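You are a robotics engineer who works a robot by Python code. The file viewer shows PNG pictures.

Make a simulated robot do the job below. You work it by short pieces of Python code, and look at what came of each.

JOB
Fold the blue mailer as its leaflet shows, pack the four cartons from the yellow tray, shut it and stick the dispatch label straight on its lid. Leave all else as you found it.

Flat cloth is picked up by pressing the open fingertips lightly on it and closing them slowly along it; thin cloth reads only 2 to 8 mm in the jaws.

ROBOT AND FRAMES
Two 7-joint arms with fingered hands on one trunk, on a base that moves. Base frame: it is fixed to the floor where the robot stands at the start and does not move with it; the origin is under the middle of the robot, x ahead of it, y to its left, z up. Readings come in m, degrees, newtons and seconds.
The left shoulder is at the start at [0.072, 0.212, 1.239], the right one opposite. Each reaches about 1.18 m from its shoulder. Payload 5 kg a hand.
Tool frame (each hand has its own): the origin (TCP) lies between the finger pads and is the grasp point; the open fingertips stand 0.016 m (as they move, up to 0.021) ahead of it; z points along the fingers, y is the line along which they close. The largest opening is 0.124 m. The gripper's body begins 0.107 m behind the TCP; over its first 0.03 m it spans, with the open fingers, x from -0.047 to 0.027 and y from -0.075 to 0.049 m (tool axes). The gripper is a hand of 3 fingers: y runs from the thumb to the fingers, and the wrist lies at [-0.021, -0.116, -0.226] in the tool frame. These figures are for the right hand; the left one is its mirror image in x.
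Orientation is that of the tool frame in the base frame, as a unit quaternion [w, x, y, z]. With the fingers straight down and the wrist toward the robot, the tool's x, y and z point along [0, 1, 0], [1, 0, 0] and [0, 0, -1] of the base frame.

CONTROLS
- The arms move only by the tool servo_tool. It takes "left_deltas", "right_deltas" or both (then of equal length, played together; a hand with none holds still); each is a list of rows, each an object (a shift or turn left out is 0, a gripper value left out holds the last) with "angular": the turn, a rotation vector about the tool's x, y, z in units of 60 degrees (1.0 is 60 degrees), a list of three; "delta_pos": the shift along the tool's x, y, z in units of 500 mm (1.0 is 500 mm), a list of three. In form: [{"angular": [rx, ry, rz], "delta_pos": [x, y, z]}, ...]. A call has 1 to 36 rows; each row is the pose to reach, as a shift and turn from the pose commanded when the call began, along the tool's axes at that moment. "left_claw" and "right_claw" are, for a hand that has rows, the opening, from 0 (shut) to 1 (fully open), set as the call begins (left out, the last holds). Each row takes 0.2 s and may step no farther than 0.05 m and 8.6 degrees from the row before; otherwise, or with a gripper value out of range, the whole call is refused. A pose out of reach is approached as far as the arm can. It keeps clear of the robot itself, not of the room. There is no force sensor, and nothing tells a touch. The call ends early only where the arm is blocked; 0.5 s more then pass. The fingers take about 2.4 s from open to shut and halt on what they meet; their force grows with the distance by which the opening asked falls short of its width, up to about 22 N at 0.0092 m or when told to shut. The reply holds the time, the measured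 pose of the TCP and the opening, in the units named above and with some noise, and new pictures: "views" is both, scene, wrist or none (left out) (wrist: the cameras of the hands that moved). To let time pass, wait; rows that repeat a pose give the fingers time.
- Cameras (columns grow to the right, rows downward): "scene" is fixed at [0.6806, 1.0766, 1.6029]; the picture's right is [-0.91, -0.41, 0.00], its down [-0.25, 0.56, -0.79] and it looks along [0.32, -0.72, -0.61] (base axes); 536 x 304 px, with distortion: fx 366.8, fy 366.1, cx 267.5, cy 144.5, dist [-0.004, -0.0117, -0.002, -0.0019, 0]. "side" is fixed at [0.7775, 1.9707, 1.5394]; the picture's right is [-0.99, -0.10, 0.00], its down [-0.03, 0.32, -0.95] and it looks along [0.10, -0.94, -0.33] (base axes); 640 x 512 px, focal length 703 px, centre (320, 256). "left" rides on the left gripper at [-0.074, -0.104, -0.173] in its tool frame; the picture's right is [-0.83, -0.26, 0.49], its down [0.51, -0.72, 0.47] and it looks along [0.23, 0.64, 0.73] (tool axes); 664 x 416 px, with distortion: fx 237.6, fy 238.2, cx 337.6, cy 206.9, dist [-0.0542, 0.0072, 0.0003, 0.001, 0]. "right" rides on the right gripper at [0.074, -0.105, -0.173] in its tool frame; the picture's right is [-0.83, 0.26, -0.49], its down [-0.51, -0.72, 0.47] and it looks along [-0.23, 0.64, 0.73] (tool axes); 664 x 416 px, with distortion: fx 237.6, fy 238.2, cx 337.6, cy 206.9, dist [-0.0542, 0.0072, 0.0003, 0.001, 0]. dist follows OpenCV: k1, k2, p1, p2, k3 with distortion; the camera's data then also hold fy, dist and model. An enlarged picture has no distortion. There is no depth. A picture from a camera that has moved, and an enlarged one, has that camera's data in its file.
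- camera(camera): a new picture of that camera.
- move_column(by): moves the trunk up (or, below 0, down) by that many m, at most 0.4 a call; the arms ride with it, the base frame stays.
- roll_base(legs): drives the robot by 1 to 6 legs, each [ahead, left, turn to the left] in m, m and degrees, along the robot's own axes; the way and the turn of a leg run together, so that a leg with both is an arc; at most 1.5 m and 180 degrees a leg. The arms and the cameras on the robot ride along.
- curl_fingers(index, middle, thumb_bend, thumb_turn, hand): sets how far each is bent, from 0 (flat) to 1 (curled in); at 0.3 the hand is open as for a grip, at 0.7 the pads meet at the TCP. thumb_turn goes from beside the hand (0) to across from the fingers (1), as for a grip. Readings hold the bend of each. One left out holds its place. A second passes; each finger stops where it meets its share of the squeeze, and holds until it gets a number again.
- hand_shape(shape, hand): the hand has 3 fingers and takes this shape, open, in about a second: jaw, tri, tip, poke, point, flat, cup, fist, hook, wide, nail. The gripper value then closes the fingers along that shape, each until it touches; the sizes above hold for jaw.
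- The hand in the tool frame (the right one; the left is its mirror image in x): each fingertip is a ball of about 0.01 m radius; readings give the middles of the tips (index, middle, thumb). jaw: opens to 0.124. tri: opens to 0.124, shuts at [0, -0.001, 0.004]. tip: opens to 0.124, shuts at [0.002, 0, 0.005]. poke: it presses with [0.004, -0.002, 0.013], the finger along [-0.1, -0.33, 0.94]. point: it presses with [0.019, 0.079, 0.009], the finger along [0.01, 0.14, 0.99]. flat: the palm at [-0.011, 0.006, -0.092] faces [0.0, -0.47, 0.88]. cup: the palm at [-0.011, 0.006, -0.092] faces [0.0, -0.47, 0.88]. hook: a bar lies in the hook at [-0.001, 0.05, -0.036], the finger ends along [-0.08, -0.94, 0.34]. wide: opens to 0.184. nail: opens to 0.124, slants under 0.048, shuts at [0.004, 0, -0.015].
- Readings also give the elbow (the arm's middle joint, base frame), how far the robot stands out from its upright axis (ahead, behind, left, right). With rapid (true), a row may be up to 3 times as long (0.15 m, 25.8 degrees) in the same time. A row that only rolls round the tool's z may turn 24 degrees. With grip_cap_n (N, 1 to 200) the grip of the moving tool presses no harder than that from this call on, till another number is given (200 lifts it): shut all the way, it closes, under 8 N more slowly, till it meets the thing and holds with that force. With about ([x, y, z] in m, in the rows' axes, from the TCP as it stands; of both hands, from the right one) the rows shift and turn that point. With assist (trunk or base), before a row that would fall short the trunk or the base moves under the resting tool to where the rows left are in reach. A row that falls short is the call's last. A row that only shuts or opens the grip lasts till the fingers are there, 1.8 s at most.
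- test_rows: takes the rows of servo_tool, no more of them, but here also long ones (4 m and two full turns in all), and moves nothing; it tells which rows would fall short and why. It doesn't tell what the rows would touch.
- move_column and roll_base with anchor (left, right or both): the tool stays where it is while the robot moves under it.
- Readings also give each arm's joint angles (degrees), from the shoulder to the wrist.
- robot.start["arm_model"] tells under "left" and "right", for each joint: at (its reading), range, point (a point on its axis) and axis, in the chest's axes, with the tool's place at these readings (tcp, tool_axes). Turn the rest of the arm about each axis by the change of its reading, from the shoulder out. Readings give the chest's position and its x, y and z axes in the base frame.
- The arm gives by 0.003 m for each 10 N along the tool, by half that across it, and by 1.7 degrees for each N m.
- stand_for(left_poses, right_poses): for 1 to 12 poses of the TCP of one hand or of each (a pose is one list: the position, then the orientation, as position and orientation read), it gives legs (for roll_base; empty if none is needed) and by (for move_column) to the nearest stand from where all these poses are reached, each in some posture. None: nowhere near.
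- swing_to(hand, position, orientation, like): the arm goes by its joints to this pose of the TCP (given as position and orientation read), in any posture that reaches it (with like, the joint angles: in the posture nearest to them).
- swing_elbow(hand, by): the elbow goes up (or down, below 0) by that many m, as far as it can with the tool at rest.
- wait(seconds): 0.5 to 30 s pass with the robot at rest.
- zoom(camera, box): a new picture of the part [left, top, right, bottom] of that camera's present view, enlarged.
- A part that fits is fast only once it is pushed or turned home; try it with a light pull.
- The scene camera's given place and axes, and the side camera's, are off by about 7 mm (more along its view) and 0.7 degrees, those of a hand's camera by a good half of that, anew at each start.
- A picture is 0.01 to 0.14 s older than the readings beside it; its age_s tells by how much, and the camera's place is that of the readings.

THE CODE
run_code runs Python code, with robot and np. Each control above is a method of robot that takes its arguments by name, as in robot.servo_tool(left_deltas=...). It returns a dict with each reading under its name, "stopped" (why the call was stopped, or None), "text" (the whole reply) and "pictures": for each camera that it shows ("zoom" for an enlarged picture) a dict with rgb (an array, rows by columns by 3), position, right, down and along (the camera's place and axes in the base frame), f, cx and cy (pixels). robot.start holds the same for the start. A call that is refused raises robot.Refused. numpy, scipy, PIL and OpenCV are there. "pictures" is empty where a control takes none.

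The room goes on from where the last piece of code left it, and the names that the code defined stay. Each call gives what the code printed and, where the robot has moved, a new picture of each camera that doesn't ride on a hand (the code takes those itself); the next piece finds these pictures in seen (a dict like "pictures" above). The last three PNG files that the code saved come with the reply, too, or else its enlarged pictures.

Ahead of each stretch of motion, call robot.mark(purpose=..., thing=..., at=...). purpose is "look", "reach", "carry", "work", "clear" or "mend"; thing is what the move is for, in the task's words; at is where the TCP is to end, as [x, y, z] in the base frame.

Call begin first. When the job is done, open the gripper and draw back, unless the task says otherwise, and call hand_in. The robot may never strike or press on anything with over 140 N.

Request:
begin()

```text
The code runs in /workdir/runs/start0.
t: 0.0
left_position: [0.5486, 0.3302, 1.1155]
left_orientation: [0.0, 0.707, 0.707, 0.0]
left_finger_gap: 0.124
left_shape: jaw
left_bend: [0.3, 0.3, 0.3, 0.97]
left_fingertips: [[-0.0085, 0.0711, 0.003], [0.0158, 0.0716, 0.0054], [-0.0014, -0.0722, 0.0009]]
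left_joint angles: [62.0, 68.1, -10.1, 137.7, 66.2, -98.1, 47.6]
left_elbow: [0.2048, 0.6517, 1.1089]
right_position: [0.7522, -0.2547, 1.043]
right_orientation: [0.0, 0.707, 0.707, 0.0]
right_finger_gap: 0.1236
right_shape: jaw
right_bend: [0.3, 0.3, 0.3, 0.97]
right_fingertips: [[0.0095, 0.0705, 0.004], [-0.0161, 0.0724, 0.0051], [0.0004, -0.0719, 0.0018]]
right_joint angles: [66.2, 9.3, 1.2, 112.9, 10.2, -114.8, 2.8]
right_elbow: [0.3952, -0.2898, 0.8961]
trunk travel left (down, up): [-0.434, 0.13]
robot x, y, heading: [0.0005, -0.0025, 0.2]
stands out: [0.848, 0.26, 0.748, 0.361]
chest position: [0.0543, 0.0002, 1.2485]
chest axes: [[0.8896, 0.0, -0.4566], [0.0, 1.0, 0.0], [0.4566, 0.0, 0.8896]]
at 0 s; pictures: scene, side
```

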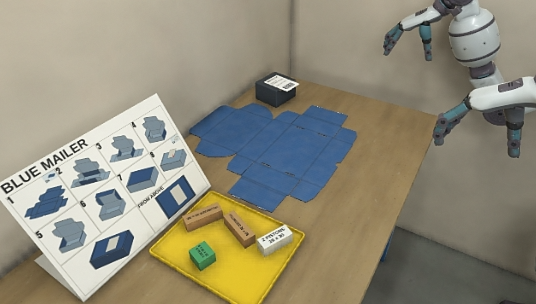

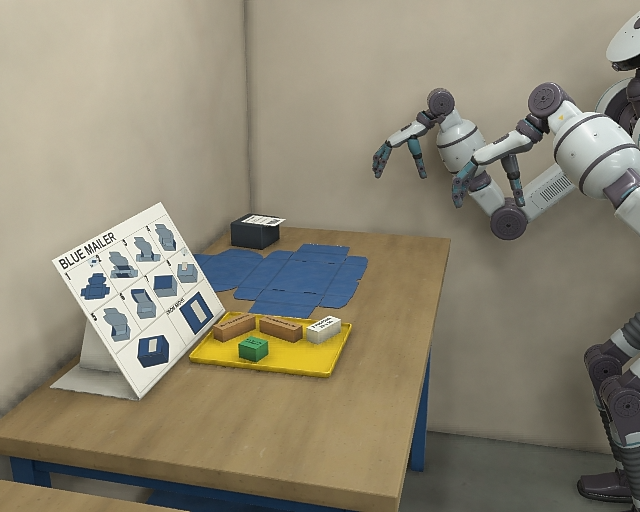

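```python
import numpy as np, cv2
from PIL import Image
print(robot.start.keys())
print(robot.start['arm_model'])
def save(p,name,scale=1):
    im=Image.fromarray(p['rgb'])
    if scale!=1: im=im.resize((int(im.width*scale),int(im.height*scale)),Image.LANCZOS)
    im.save(name)
z=robot.zoom(camera='scene',box=[0,85,220,304])
print({k:(v if k!='rgb' else v.shape) for k,v in z['pictures']['zoom'].items()})
save(z['pictures']['zoom'],'a.png')
z=robot.zoom(camera='scene',box=[170,60,380,230])
save(z['pictures']['zoom'],'b.png')
z=robot.zoom(camera='scene',box=[140,180,320,304])
save(z['pictures']['zoom'],'c.png')
```

```text
dict_keys(['stopped', 'text', 't', 'left_position', 'left_orientation', 'left_finger_gap', 'left_shape', 'left_bend', 'left_fingertips', 'left_joint angles', 'left_elbow', 'right_position', 'right_orientation', 'right_finger_gap', 'right_shape', 'right_bend', 'right_fingertips', 'right_joint angles', 'right_elbow', 'trunk travel left (down, up)', 'robot x, y, heading', 'stands out', 'chest position', 'chest axes', 'pictures', 'arm_model'])
{'left': {'at': [62.02, 68.09, -10.15, 137.72, 66.24, -98.13, 47.6], 'range': [[-66.0, 170.0], [-23.0, 147.0], [-147.0, 147.0], [2.0, 144.0], [-164.0, 164.0], [-115.0, 115.0], [-172.0, 172.0]], 'point': [[0.02, 0.1279, 0.0], [0.02, 0.2117, 0.0], [0.0673, 0.3449, -0.0251], [0.1994, 0.6532, -0.0553], [0.2466, 0.5706, 0.0552], [0.2959, 0.3512, 0.2542], [0.3454, 0.3512, 0.2302]], 'axis': [[0.0, -1.0, 0.0], [0.4691, 0.0, 0.8831], [-0.3296, -0.9278, 0.1751], [0.7239, -0.3673, -0.584], [-0.1639, 0.7307, -0.6627], [-0.3217, -0.6747, -0.6643], [-0.9, -0.0001, 0.4359]], 'slides': [False, False, False, False, False, False, False], 'tcp': [0.5018, 0.3299, 0.1064], 'tool_axes': [[-0.0004, 1.0, -0.0005], [0.8898, 0.0006, 0.4564], [0.4564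, -0.0003, -0.8898]]}, 'right': {'at': [66.23, 9.28, 1.16, 112.86, 10.18, -114.8, 2.79], 'range': [[-66.0, 170.0], [-23.0, 147.0], [-147.0, 147.0], [2.0, 144.0], [-164.0, 164.0], [-115.0, 115.0], [-172.0, 172.0]], 'point': [[0.02, -0.128, 0.0], [0.02, -0.2117, 0.0], [0.1496, -0.2349, -0.0571], [0.4664, -0.2896, -0.1574], [0.5044, -0.289, -0.0166], [0.5097, -0.2757, 0.2833], [0.5592, -0.2757, 0.2594]], 'axis': [[0.0, -1.0, 0.0], [-0.403, 0.0, -0.9152], [0.9032, -0.1613, -0.3978], [-0.1558, -0.9867, 0.0464], [0.0177, 0.0442, 0.9989], [0.0213, -0.9988, 0.0438], [0.9, 0.0001, -0.4359]], 'slides': [False, False, False, False, False, False, False], 'tcp': [0.7157, -0.2544, 0.1355], 'tool_axes': [[-0.0001, 1.0, 0.0], [0.8897, 0.0001, 0.4565], [0.4565, 0.0, -0.8897]]}}
{'position': array([0.6806, 1.0766, 1.6029]), 'right': array([-0.9127, -0.4086,  0.    ]), 'down': array([-0.2501,  0.5586, -0.7909]), 'along': array([ 0.3232, -0.7218, -0.612 ]), 'f': 507.9, 'cx': 398.3, 'cy': 82.3, 'age_s': 0.086, 'rgb': (306, 536, 3)}
at 0 s; pictures: a.png, b.png, c.png
```

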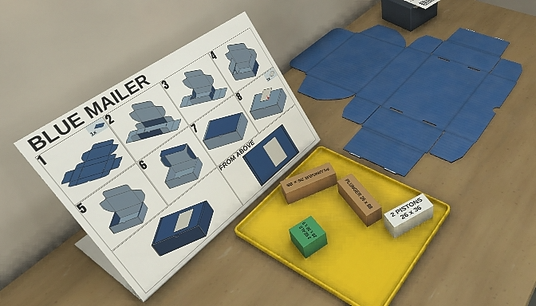

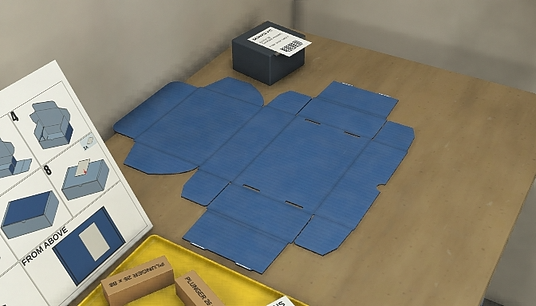

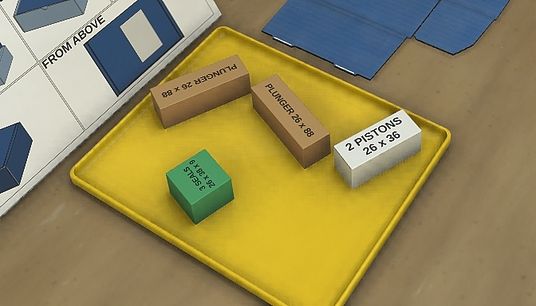

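```python
def zs(cam,box,name,scale=2):
    z=robot.zoom(camera=cam,box=box)['pictures']['zoom']
    save(z,name,scale); return z
zs('scene',[10,150,110,230],'a.png');zs('scene',[90,105,200,185],'b.png');zs('scene',[30,180,140,280],'c.png');
```

```text
at 0 s; pictures: a.png, b.png, c.png
```

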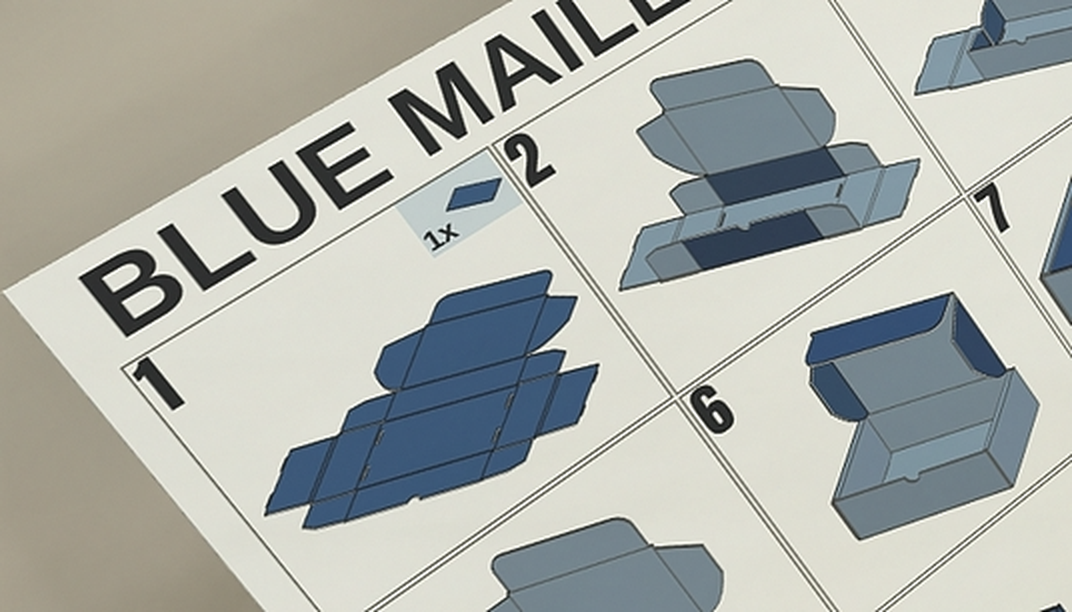

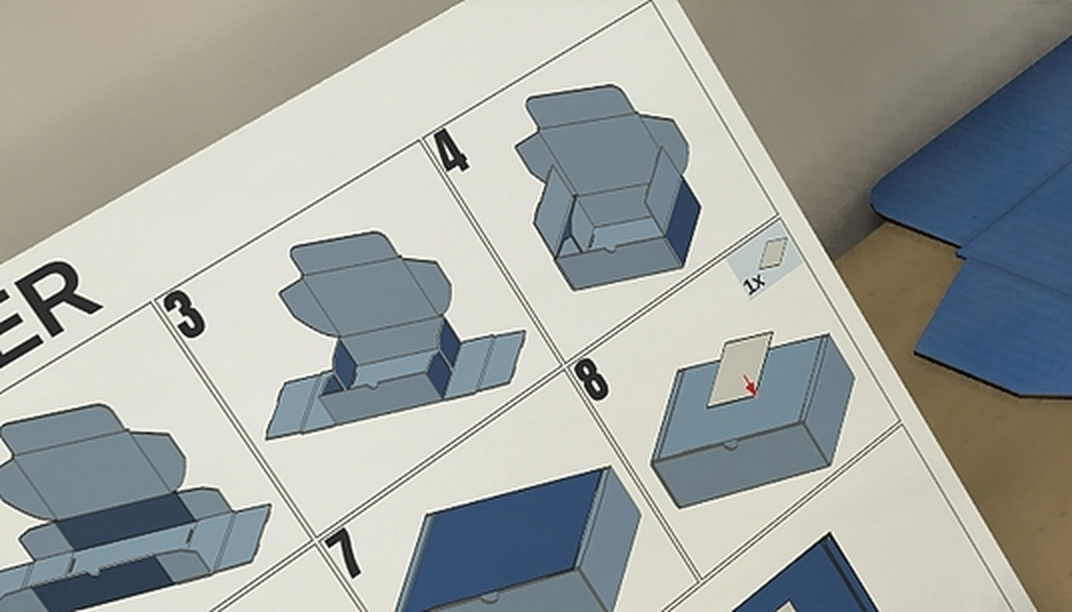

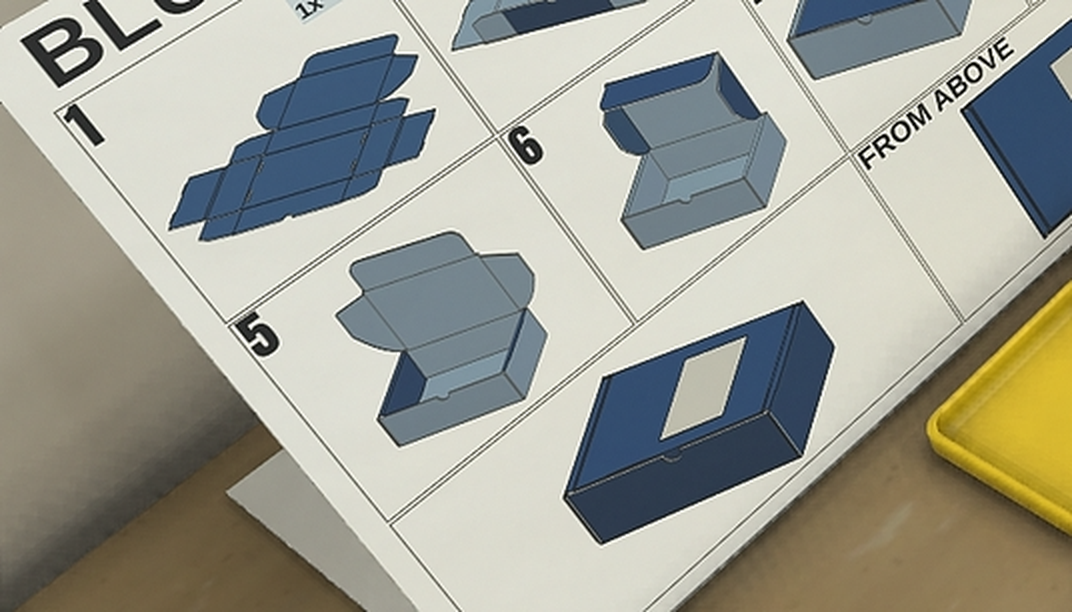

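```python
zs('side',[60,235,150,315],'a.png',1.5);zs('side',[125,210,215,300],'b.png',1.5);zs('side',[90,280,220,380],'c.png',1.5);
```

```text
at 0 s; pictures: a.png, b.png, c.png
```

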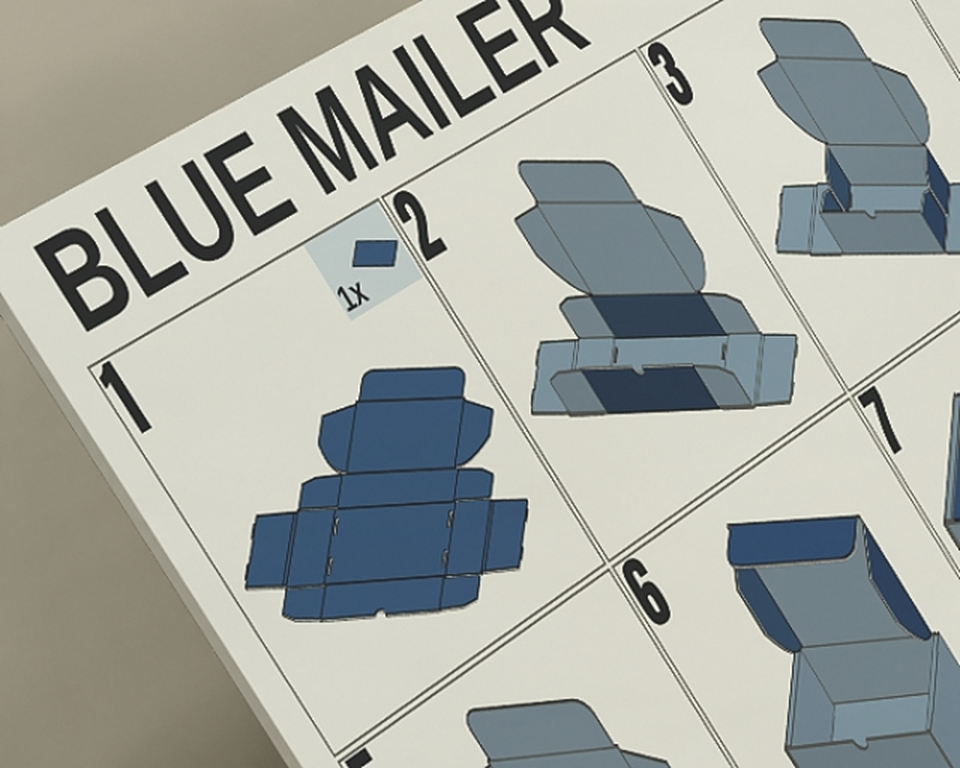

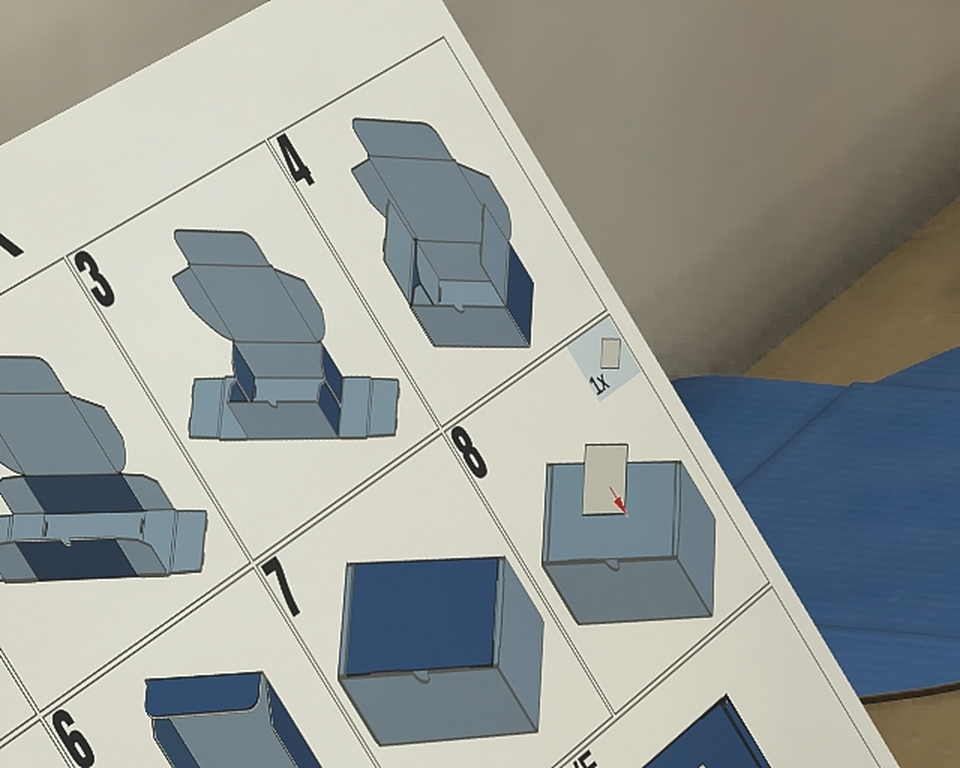

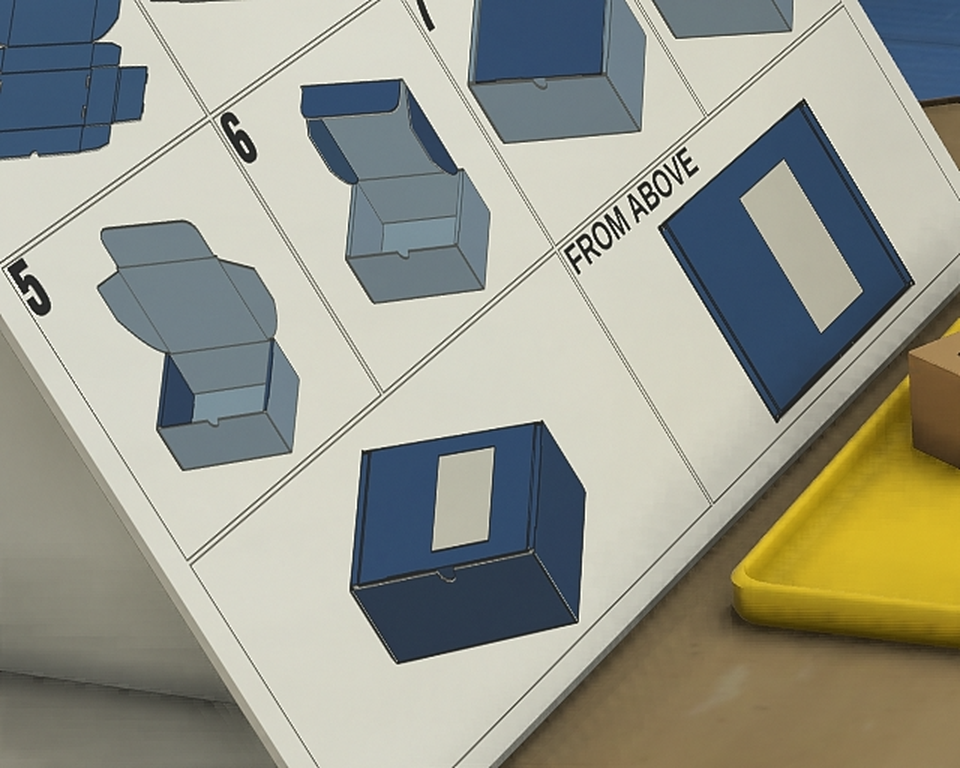

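```python
for c in ['left','right']:
    r=robot.camera(camera=c); p=r['pictures'][c]
    print({k:(v if k!='rgb' else v.shape) for k,v in p.items()})
    save(p,c+'.png',1.6)
zs('side',[180,200,380,330],'c.png',1.8);
```

```text
{'position': array([0.4446, 0.2555, 1.2867]), 'right': array([-0.2616, -0.8308, -0.4913]), 'down': array([-0.723 ,  0.506 , -0.4705]), 'along': array([ 0.6394,  0.2321, -0.733 ]), 'f': 237.6, 'cx': 337.6, 'cy': 206.9, 'fy': 238.2, 'dist': array([-0.0542,  0.0072,  0.0003,  0.001 ,  0.    ]), 'model': 'radial', 'age_s': 0.047, 'rgb': (416, 664, 3)}
{'position': array([ 0.6496, -0.1808,  1.2168]), 'right': array([ 0.2631, -0.8296,  0.4924]), 'down': array([-0.7208, -0.5083, -0.4712]), 'along': array([ 0.6412, -0.2311, -0.7318]), 'f': 237.6, 'cx': 337.6, 'cy': 206.9, 'fy': 238.2, 'dist': array([-0.0542,  0.0072,  0.0003,  0.001 ,  0.    ]), 'model': 'radial', 'age_s': 0.031, 'rgb': (416, 664, 3)}
at 0 s; pictures: left.png, right.png, c.png
```

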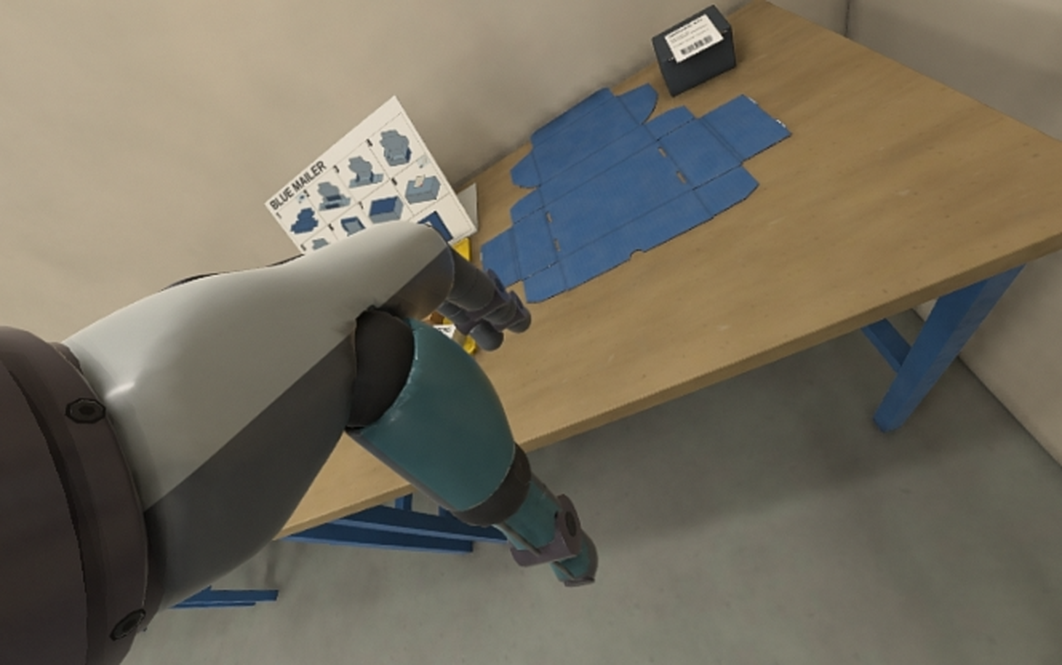

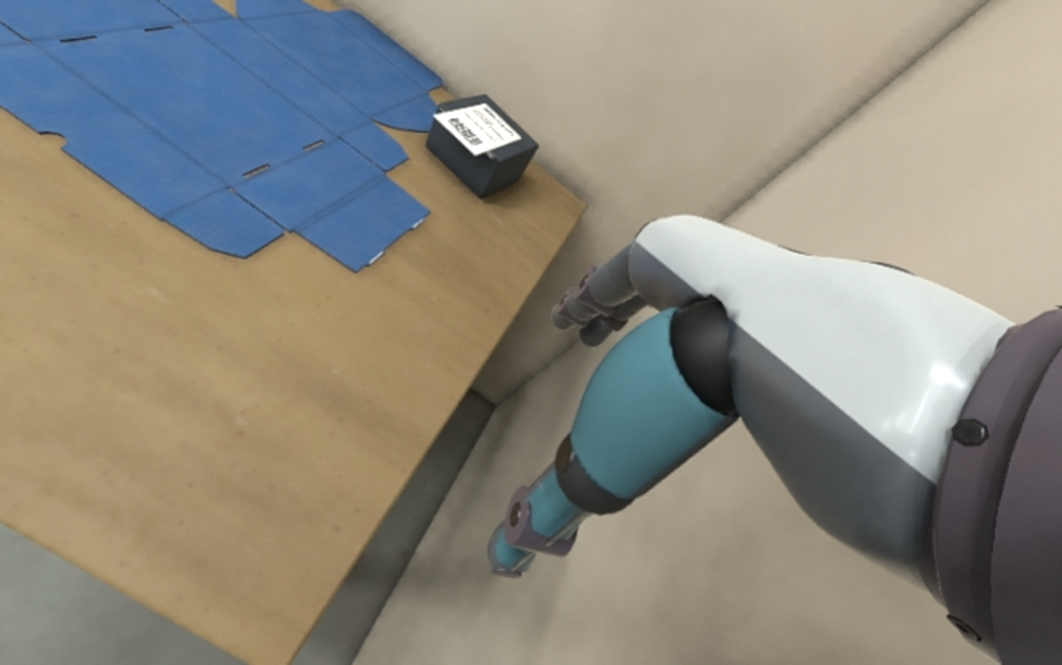

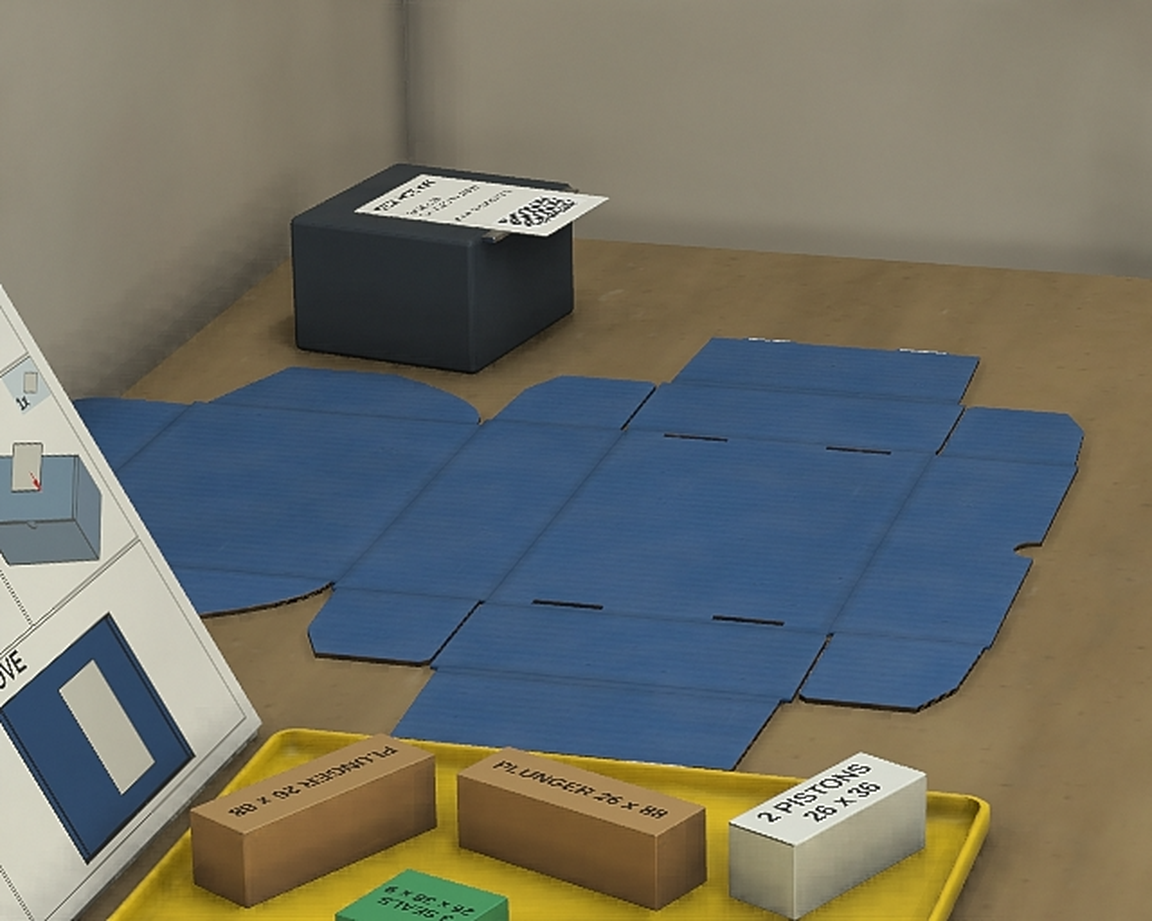

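```python
from scipy.spatial.transform import Rotation as Rot
from scipy.optimize import least_squares
def camR(p): return np.array([p['right'],p['down'],p['along']],float)
def proj(p,X):
    X=np.atleast_2d(np.array(X,float)); c=(X-p['position'])@camR(p).T
    x=c[:,0]/c[:,2]; y=c[:,1]/c[:,2]
    if 'dist' in p and p['dist'] is not None:
        k1,k2,p1,p2,k3=p['dist']; r2=x*x+y*y; s=1+k1*r2+k2*r2*r2+k3*r2**3
        x,y=x*s+2*p1*x*y+p2*(r2+2*x*x), y*s+p1*(r2+2*y*y)+2*p2*x*y
    return np.stack([p['f']*x+p['cx'],p.get('fy',p['f'])*y+p['cy']],1)
def ray(p,u,v):
    if 'dist' in p and p['dist'] is not None:
        K=np.array([[p['f'],0,p['cx']],[0,p.get('fy',p['f']),p['cy']],[0,0,1]])
        x,y=cv2.undistortPoints(np.array([[[u,v]]],float),K,np.array(p['dist'],float))[0,0]
    else: x=(u-p['cx'])/p['f']; y=(v-p['cy'])/p['f']
    d=np.array([x,y,1])@camR(p); return np.array(p['position'],float),d/np.linalg.norm(d)
def onz(p,u,v,z):
    o,d=ray(p,u,v); return o+d*(z-o[2])/d[2]
def tri(obs):
    A=np.zeros((3,3));b=np.zeros(3);rs=[]
    for p,u,v in obs:
        o,d=ray(p,u,v);M=np.eye(3)-np.outer(d,d);A+=M;b+=M@o;rs.append((o,M))
    X=np.linalg.solve(A,b); return X,[round(float(np.linalg.norm(M@(X-o))),4) for o,M in rs]
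def ortho(p,x0,x1,y0,y1,z,res=0.0007):
    # picture: up = +x, left = +y
    xs=np.arange(x1,x0,-res); ys=np.arange(y1,y0,-res)
    XX,YY=np.meshgrid(xs,ys,indexing='ij')
    uv=proj(p,np.stack([XX.ravel(),YY.ravel(),np.full(XX.size,z)],1)).astype(np.float32)
    return cv2.remap(p['rgb'],uv[:,0].reshape(XX.shape),uv[:,1].reshape(XX.shape),cv2.INTER_CUBIC)
Z={}
Z['scene']=zs('scene',[180,90,370,220],'a.png',2)
Z['side']=zs('side',[180,200,380,330],'b.png',1.8)
Z['left']=zs('left',[290,0,510,200],'c.png',2)
for k,p in Z.items(): print(k,{a:(v if a!='rgb' else v.shape) for a,v in p.items()})
```

```text
scene {'position': array([0.6806, 1.0766, 1.6029]), 'right': array([-0.9127, -0.4086,  0.    ]), 'down': array([-0.2501,  0.5586, -0.7909]), 'along': array([ 0.3232, -0.7218, -0.612 ]), 'f': 860.8, 'cx': 249.8, 'cy': 127.9, 'age_s': 0.086, 'rgb': (306, 536, 3)}
side {'position': array([0.7775, 1.9707, 1.5394]), 'right': array([-0.9945, -0.105 ,  0.    ]), 'down': array([-0.0343,  0.3246, -0.9452]), 'along': array([ 0.0993, -0.94  , -0.3264]), 'f': 2250.7, 'cx': 448.0, 'cy': 227.2, 'age_s': 0.103, 'rgb': (512, 640, 3)}
left {'position': array([0.4446, 0.2555, 1.2867]), 'right': array([-0.2616, -0.8308, -0.4913]), 'down': array([-0.723 ,  0.506 , -0.4705]), 'along': array([ 0.6394,  0.2321, -0.733 ]), 'f': 462.1, 'cx': 202.0, 'cy': 428.3, 'age_s': 0.047, 'rgb': (415, 664, 3)}
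at 0 s; pictures: a.png, b.png, c.png
```

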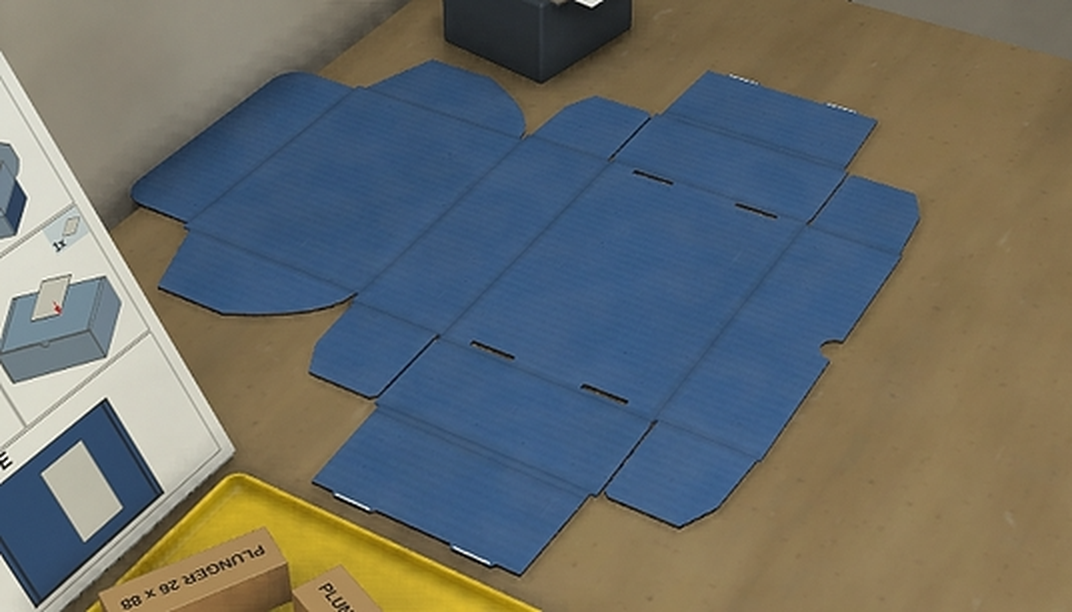

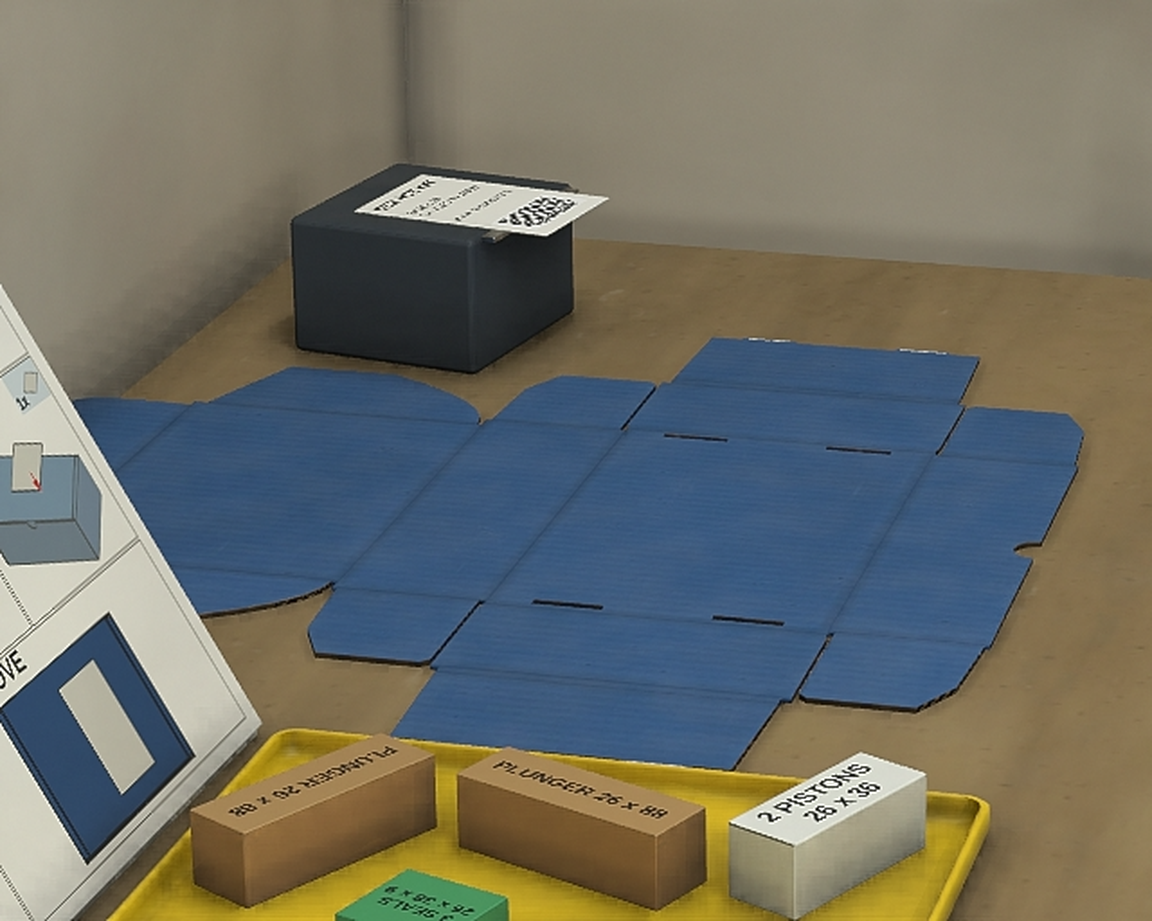

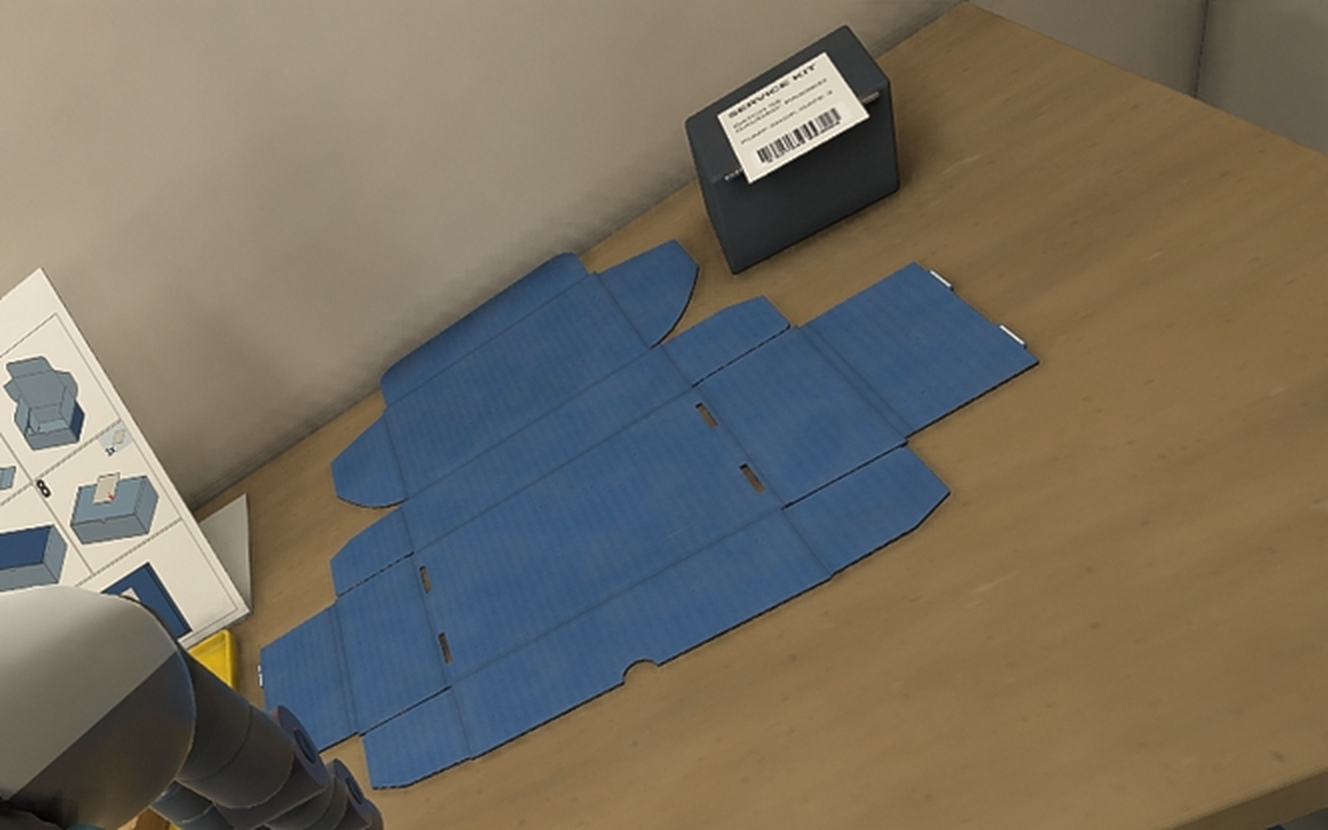

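```python
Z['right']=zs('right',[0,0,350,200],'a.png',2)
def U(u,v,s): return ((u+0.5)/s-0.5,(v+0.5)/s-0.5)
pts={
 'slotR_back':dict(scene=(653,177),side=(696,437),left=(706,414)),
 'slotR_front':dict(scene=(756,211),side=(858,451),left=(752,478)),
 'slotL_back':dict(scene=(493,350),side=(567,604),left=(425,578)),
 'slotL_front':dict(scene=(604,394),side=(748,621),left=(445,647)),
 'Rin_back':dict(scene=(708,71),side=(711,338),left=(917,262)),
 'Rin_front':dict(scene=(877,120),side=(980,357),left=(1039,362)),
 'lidflapR':dict(scene=(433,60),side=(291,367),left=(675,239)),
}
S={'scene':2,'side':1.8,'left':2}
for n,d in pts.items():
    X,e=tri([(Z[c],*U(*d[c],S[c])) for c in d]); X2,e2=tri([(Z[c],*U(*d[c],S[c])) for c in ['scene','left']])
    print(n,X.round(4),e,X2.round(4),e2)
```

```text
slotR_back [1.0201 0.0726 0.8623] [0.0139, 0.0138, 0.0037] [1.0029 0.0811 0.8724] [0.0004, 0.0004]
slotR_front [0.9371 0.0835 0.8627] [0.0143, 0.0142, 0.0034] [0.9206 0.0921 0.8738] [0.0009, 0.0009]
slotL_back [1.0497 0.2961 0.8597] [0.0134, 0.0133, 0.0026] [1.0348 0.2988 0.8671] [0.0025, 0.0025]
slotL_front [0.9667 0.3065 0.86  ] [0.0131, 0.0129, 0.0022] [0.9534 0.3088 0.8674] [0.003, 0.003]
Rin_back [ 1.0319 -0.0871  0.8612] [0.0149, 0.015, 0.0054] [ 1.0119 -0.0725  0.8731] [0.0014, 0.0014]
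Rin_front [ 0.8858 -0.0646  0.8648] [0.0144, 0.0145, 0.0049] [ 0.8687 -0.0497  0.8784] [0.0011, 0.0011]
lidflapR [ 1.2468 -0.0163  0.8592] [0.0146, 0.0145, 0.0052] [ 1.225  -0.0054  0.8683] [0.0008, 0.0008]
at 0 s; pictures: a.png
```

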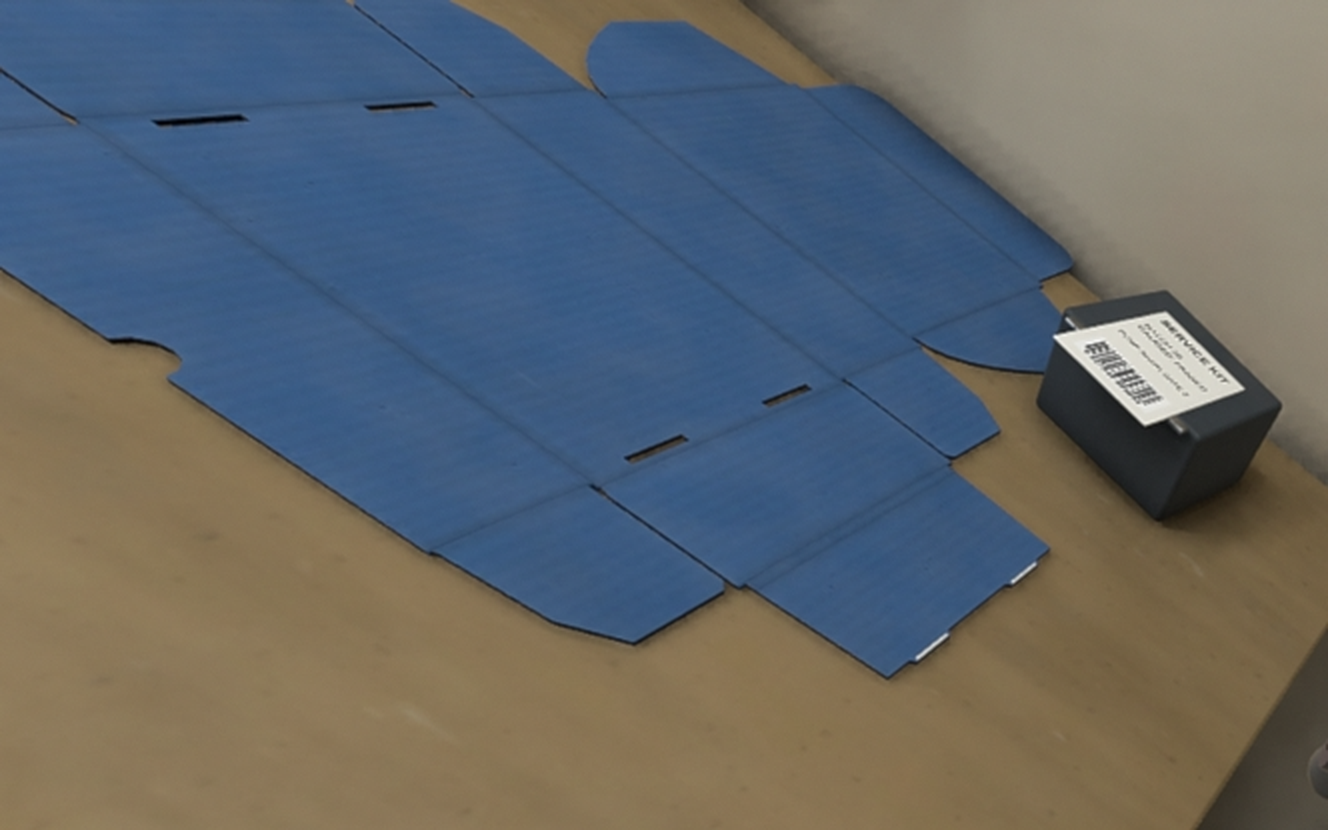

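```python
def q2R(q): return Rot.from_quat([q[1],q[2],q[3],q[0]]).as_matrix()
def R2q(R):
    q=Rot.from_matrix(R).as_quat(); return [q[3],q[0],q[1],q[2]]
st=robot.start
def tips(st,h): return np.array(st[h+'_position'])+np.array(st[h+'_fingertips'])@q2R(st[h+'_orientation']).T
def draw(p,P,name,scale=2,rad=None,lines=None):
    im=cv2.resize(p['rgb'],None,fx=scale,fy=scale,interpolation=cv2.INTER_CUBIC)
    if P is not None:
      for X in np.atleast_2d(P):
        u=(proj(p,X)[0]+0.5)*scale-0.5
        if not np.all(np.abs(u)<1e4): continue
        cv2.drawMarker(im,(int(round(u[0])),int(round(u[1]))),(255,0,0),cv2.MARKER_CROSS,8,1)
        if rad: cv2.circle(im,(int(round(u[0])),int(round(u[1]))),int(rad*p['f']*scale/((X-p['position'])@p['along'])),(255,255,0),1)
    if lines is not None:
      for L in lines:
        L=np.array(L); LL=np.concatenate([np.linspace(L[i],L[i+1],8) for i in range(len(L)-1)])
        u=(proj(p,LL)+0.5)*scale-0.5
        if np.all(np.abs(u)<1e4): cv2.polylines(im,[np.round(u*8).astype(np.int32)],False,(255,60,60),1,cv2.LINE_AA,3)
    Image.fromarray(im).save(name)
TP=np.vstack([tips(st,'left'),tips(st,'right')]);print(TP)
Z['sceneL']=robot.zoom(camera='scene',box=[425,100,535,170])['pictures']['zoom']
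Z['sceneR']=robot.zoom(camera='scene',box=[360,10,460,70])['pictures']['zoom']
Z['sideH']=robot.zoom(camera='side',box=[365,130,535,220])['pictures']['zoom']
draw(Z['sceneL'],TP,'a.png',2,0.01);draw(Z['sceneR'],TP,'b.png',2,0.01);draw(Z['sideH'],TP,'c.png',2,0.01)
```

```text
[[ 0.6197  0.3217  1.1125]
 [ 0.6202  0.346   1.1101]
 [ 0.4764  0.3288  1.1146]
 [ 0.8227 -0.2452  1.039 ]
 [ 0.8246 -0.2708  1.0379]
 [ 0.6803 -0.2543  1.0412]]
at 0 s; pictures: a.png, b.png, c.png
```

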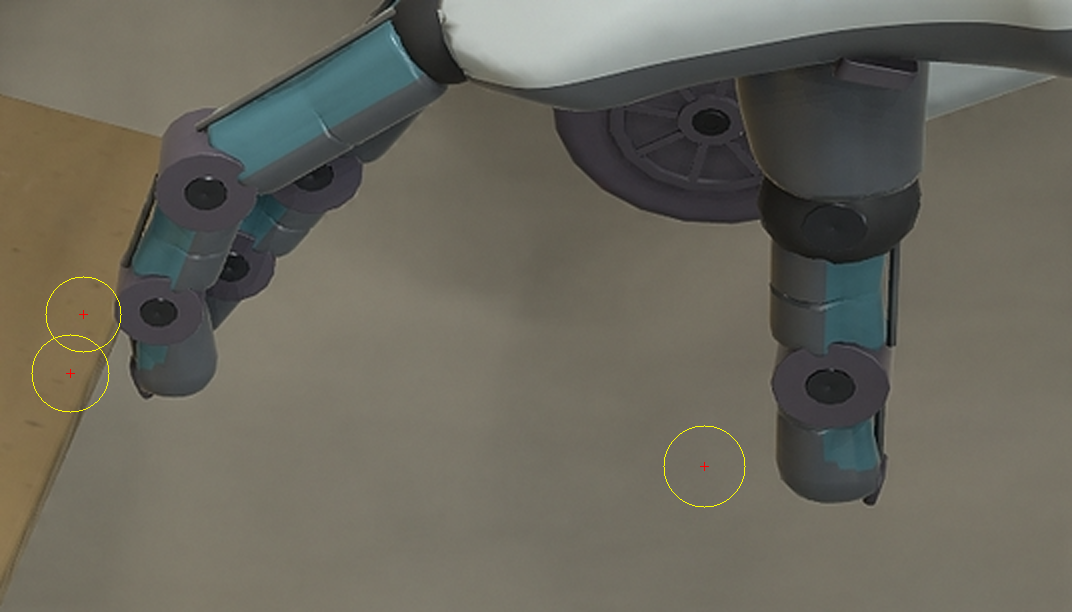

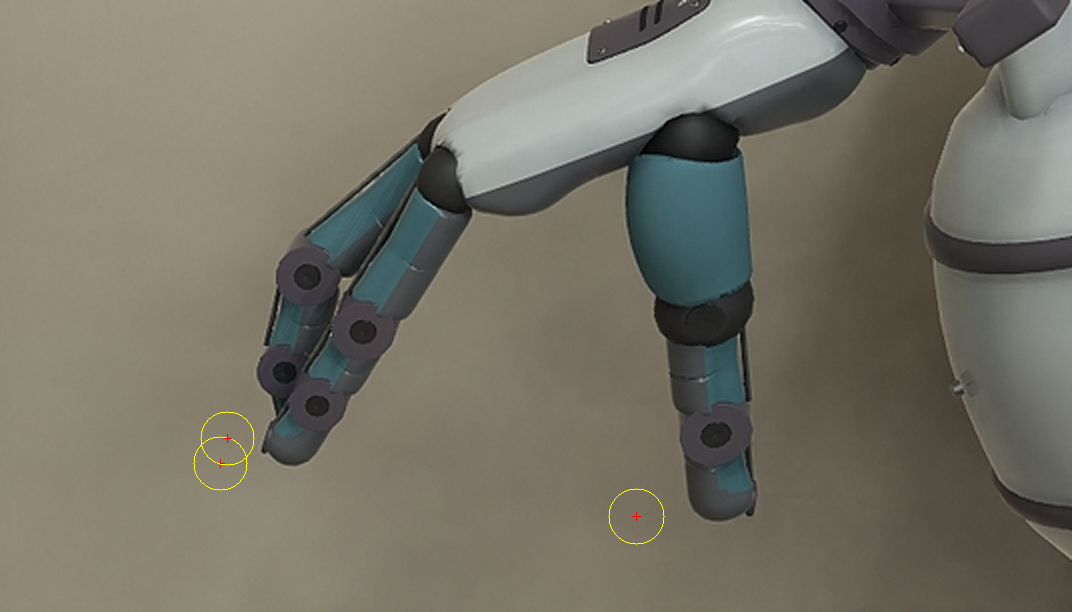

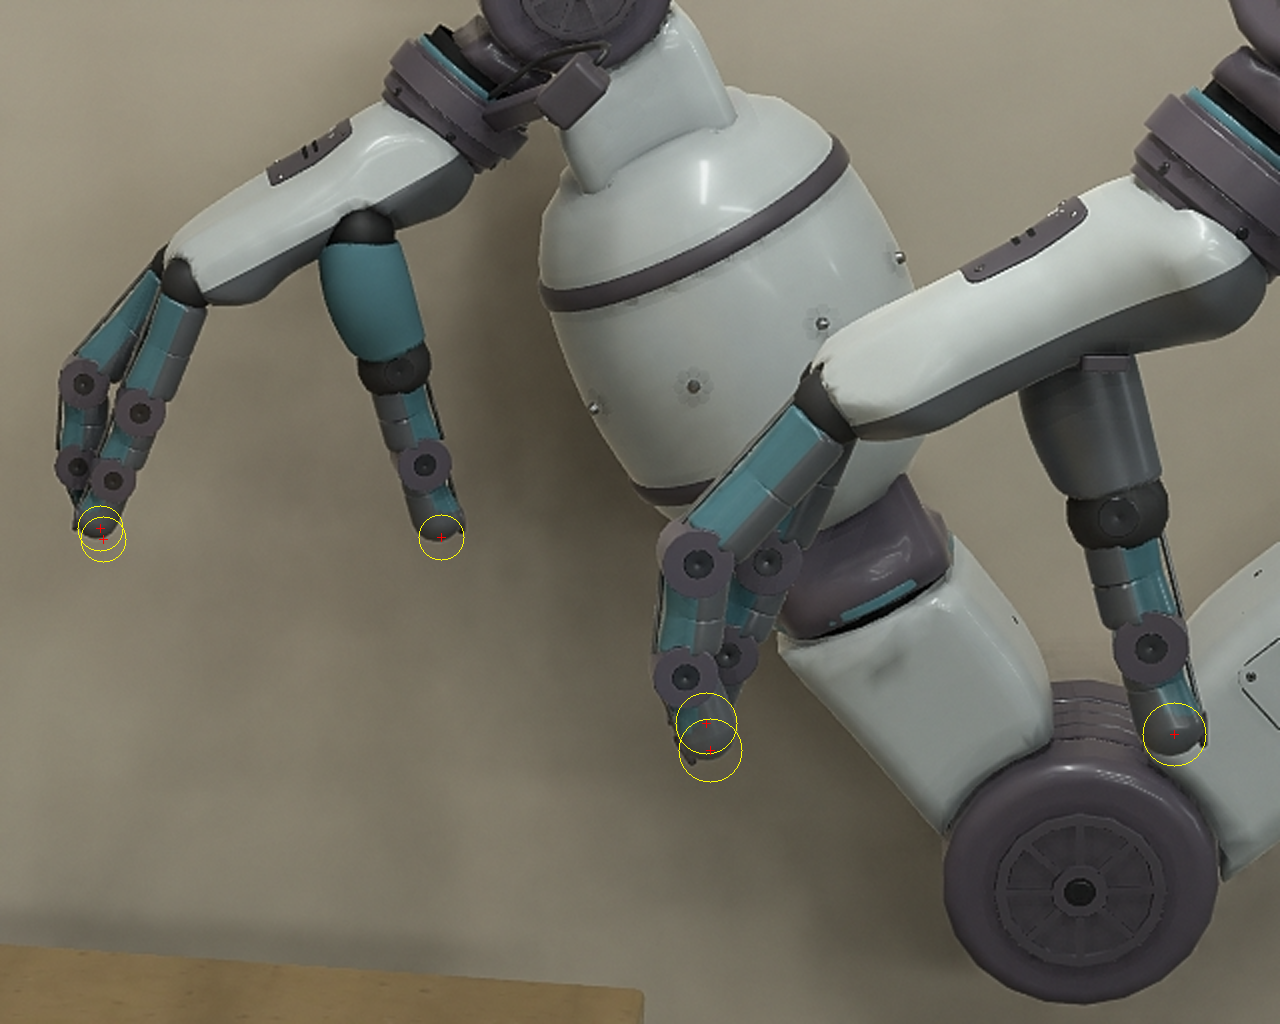

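```python
Z['leftH']=robot.zoom(camera='left',box=[270,160,420,380])['pictures']['zoom']
Z['rightH']=robot.zoom(camera='right',box=[270,160,420,380])['pictures']['zoom']
draw(Z['leftH'],TP[:3],'a.png',2,0.01);draw(Z['rightH'],TP[3:],'b.png',2,0.01)
```

```text
at 0 s; pictures: a.png, b.png
```

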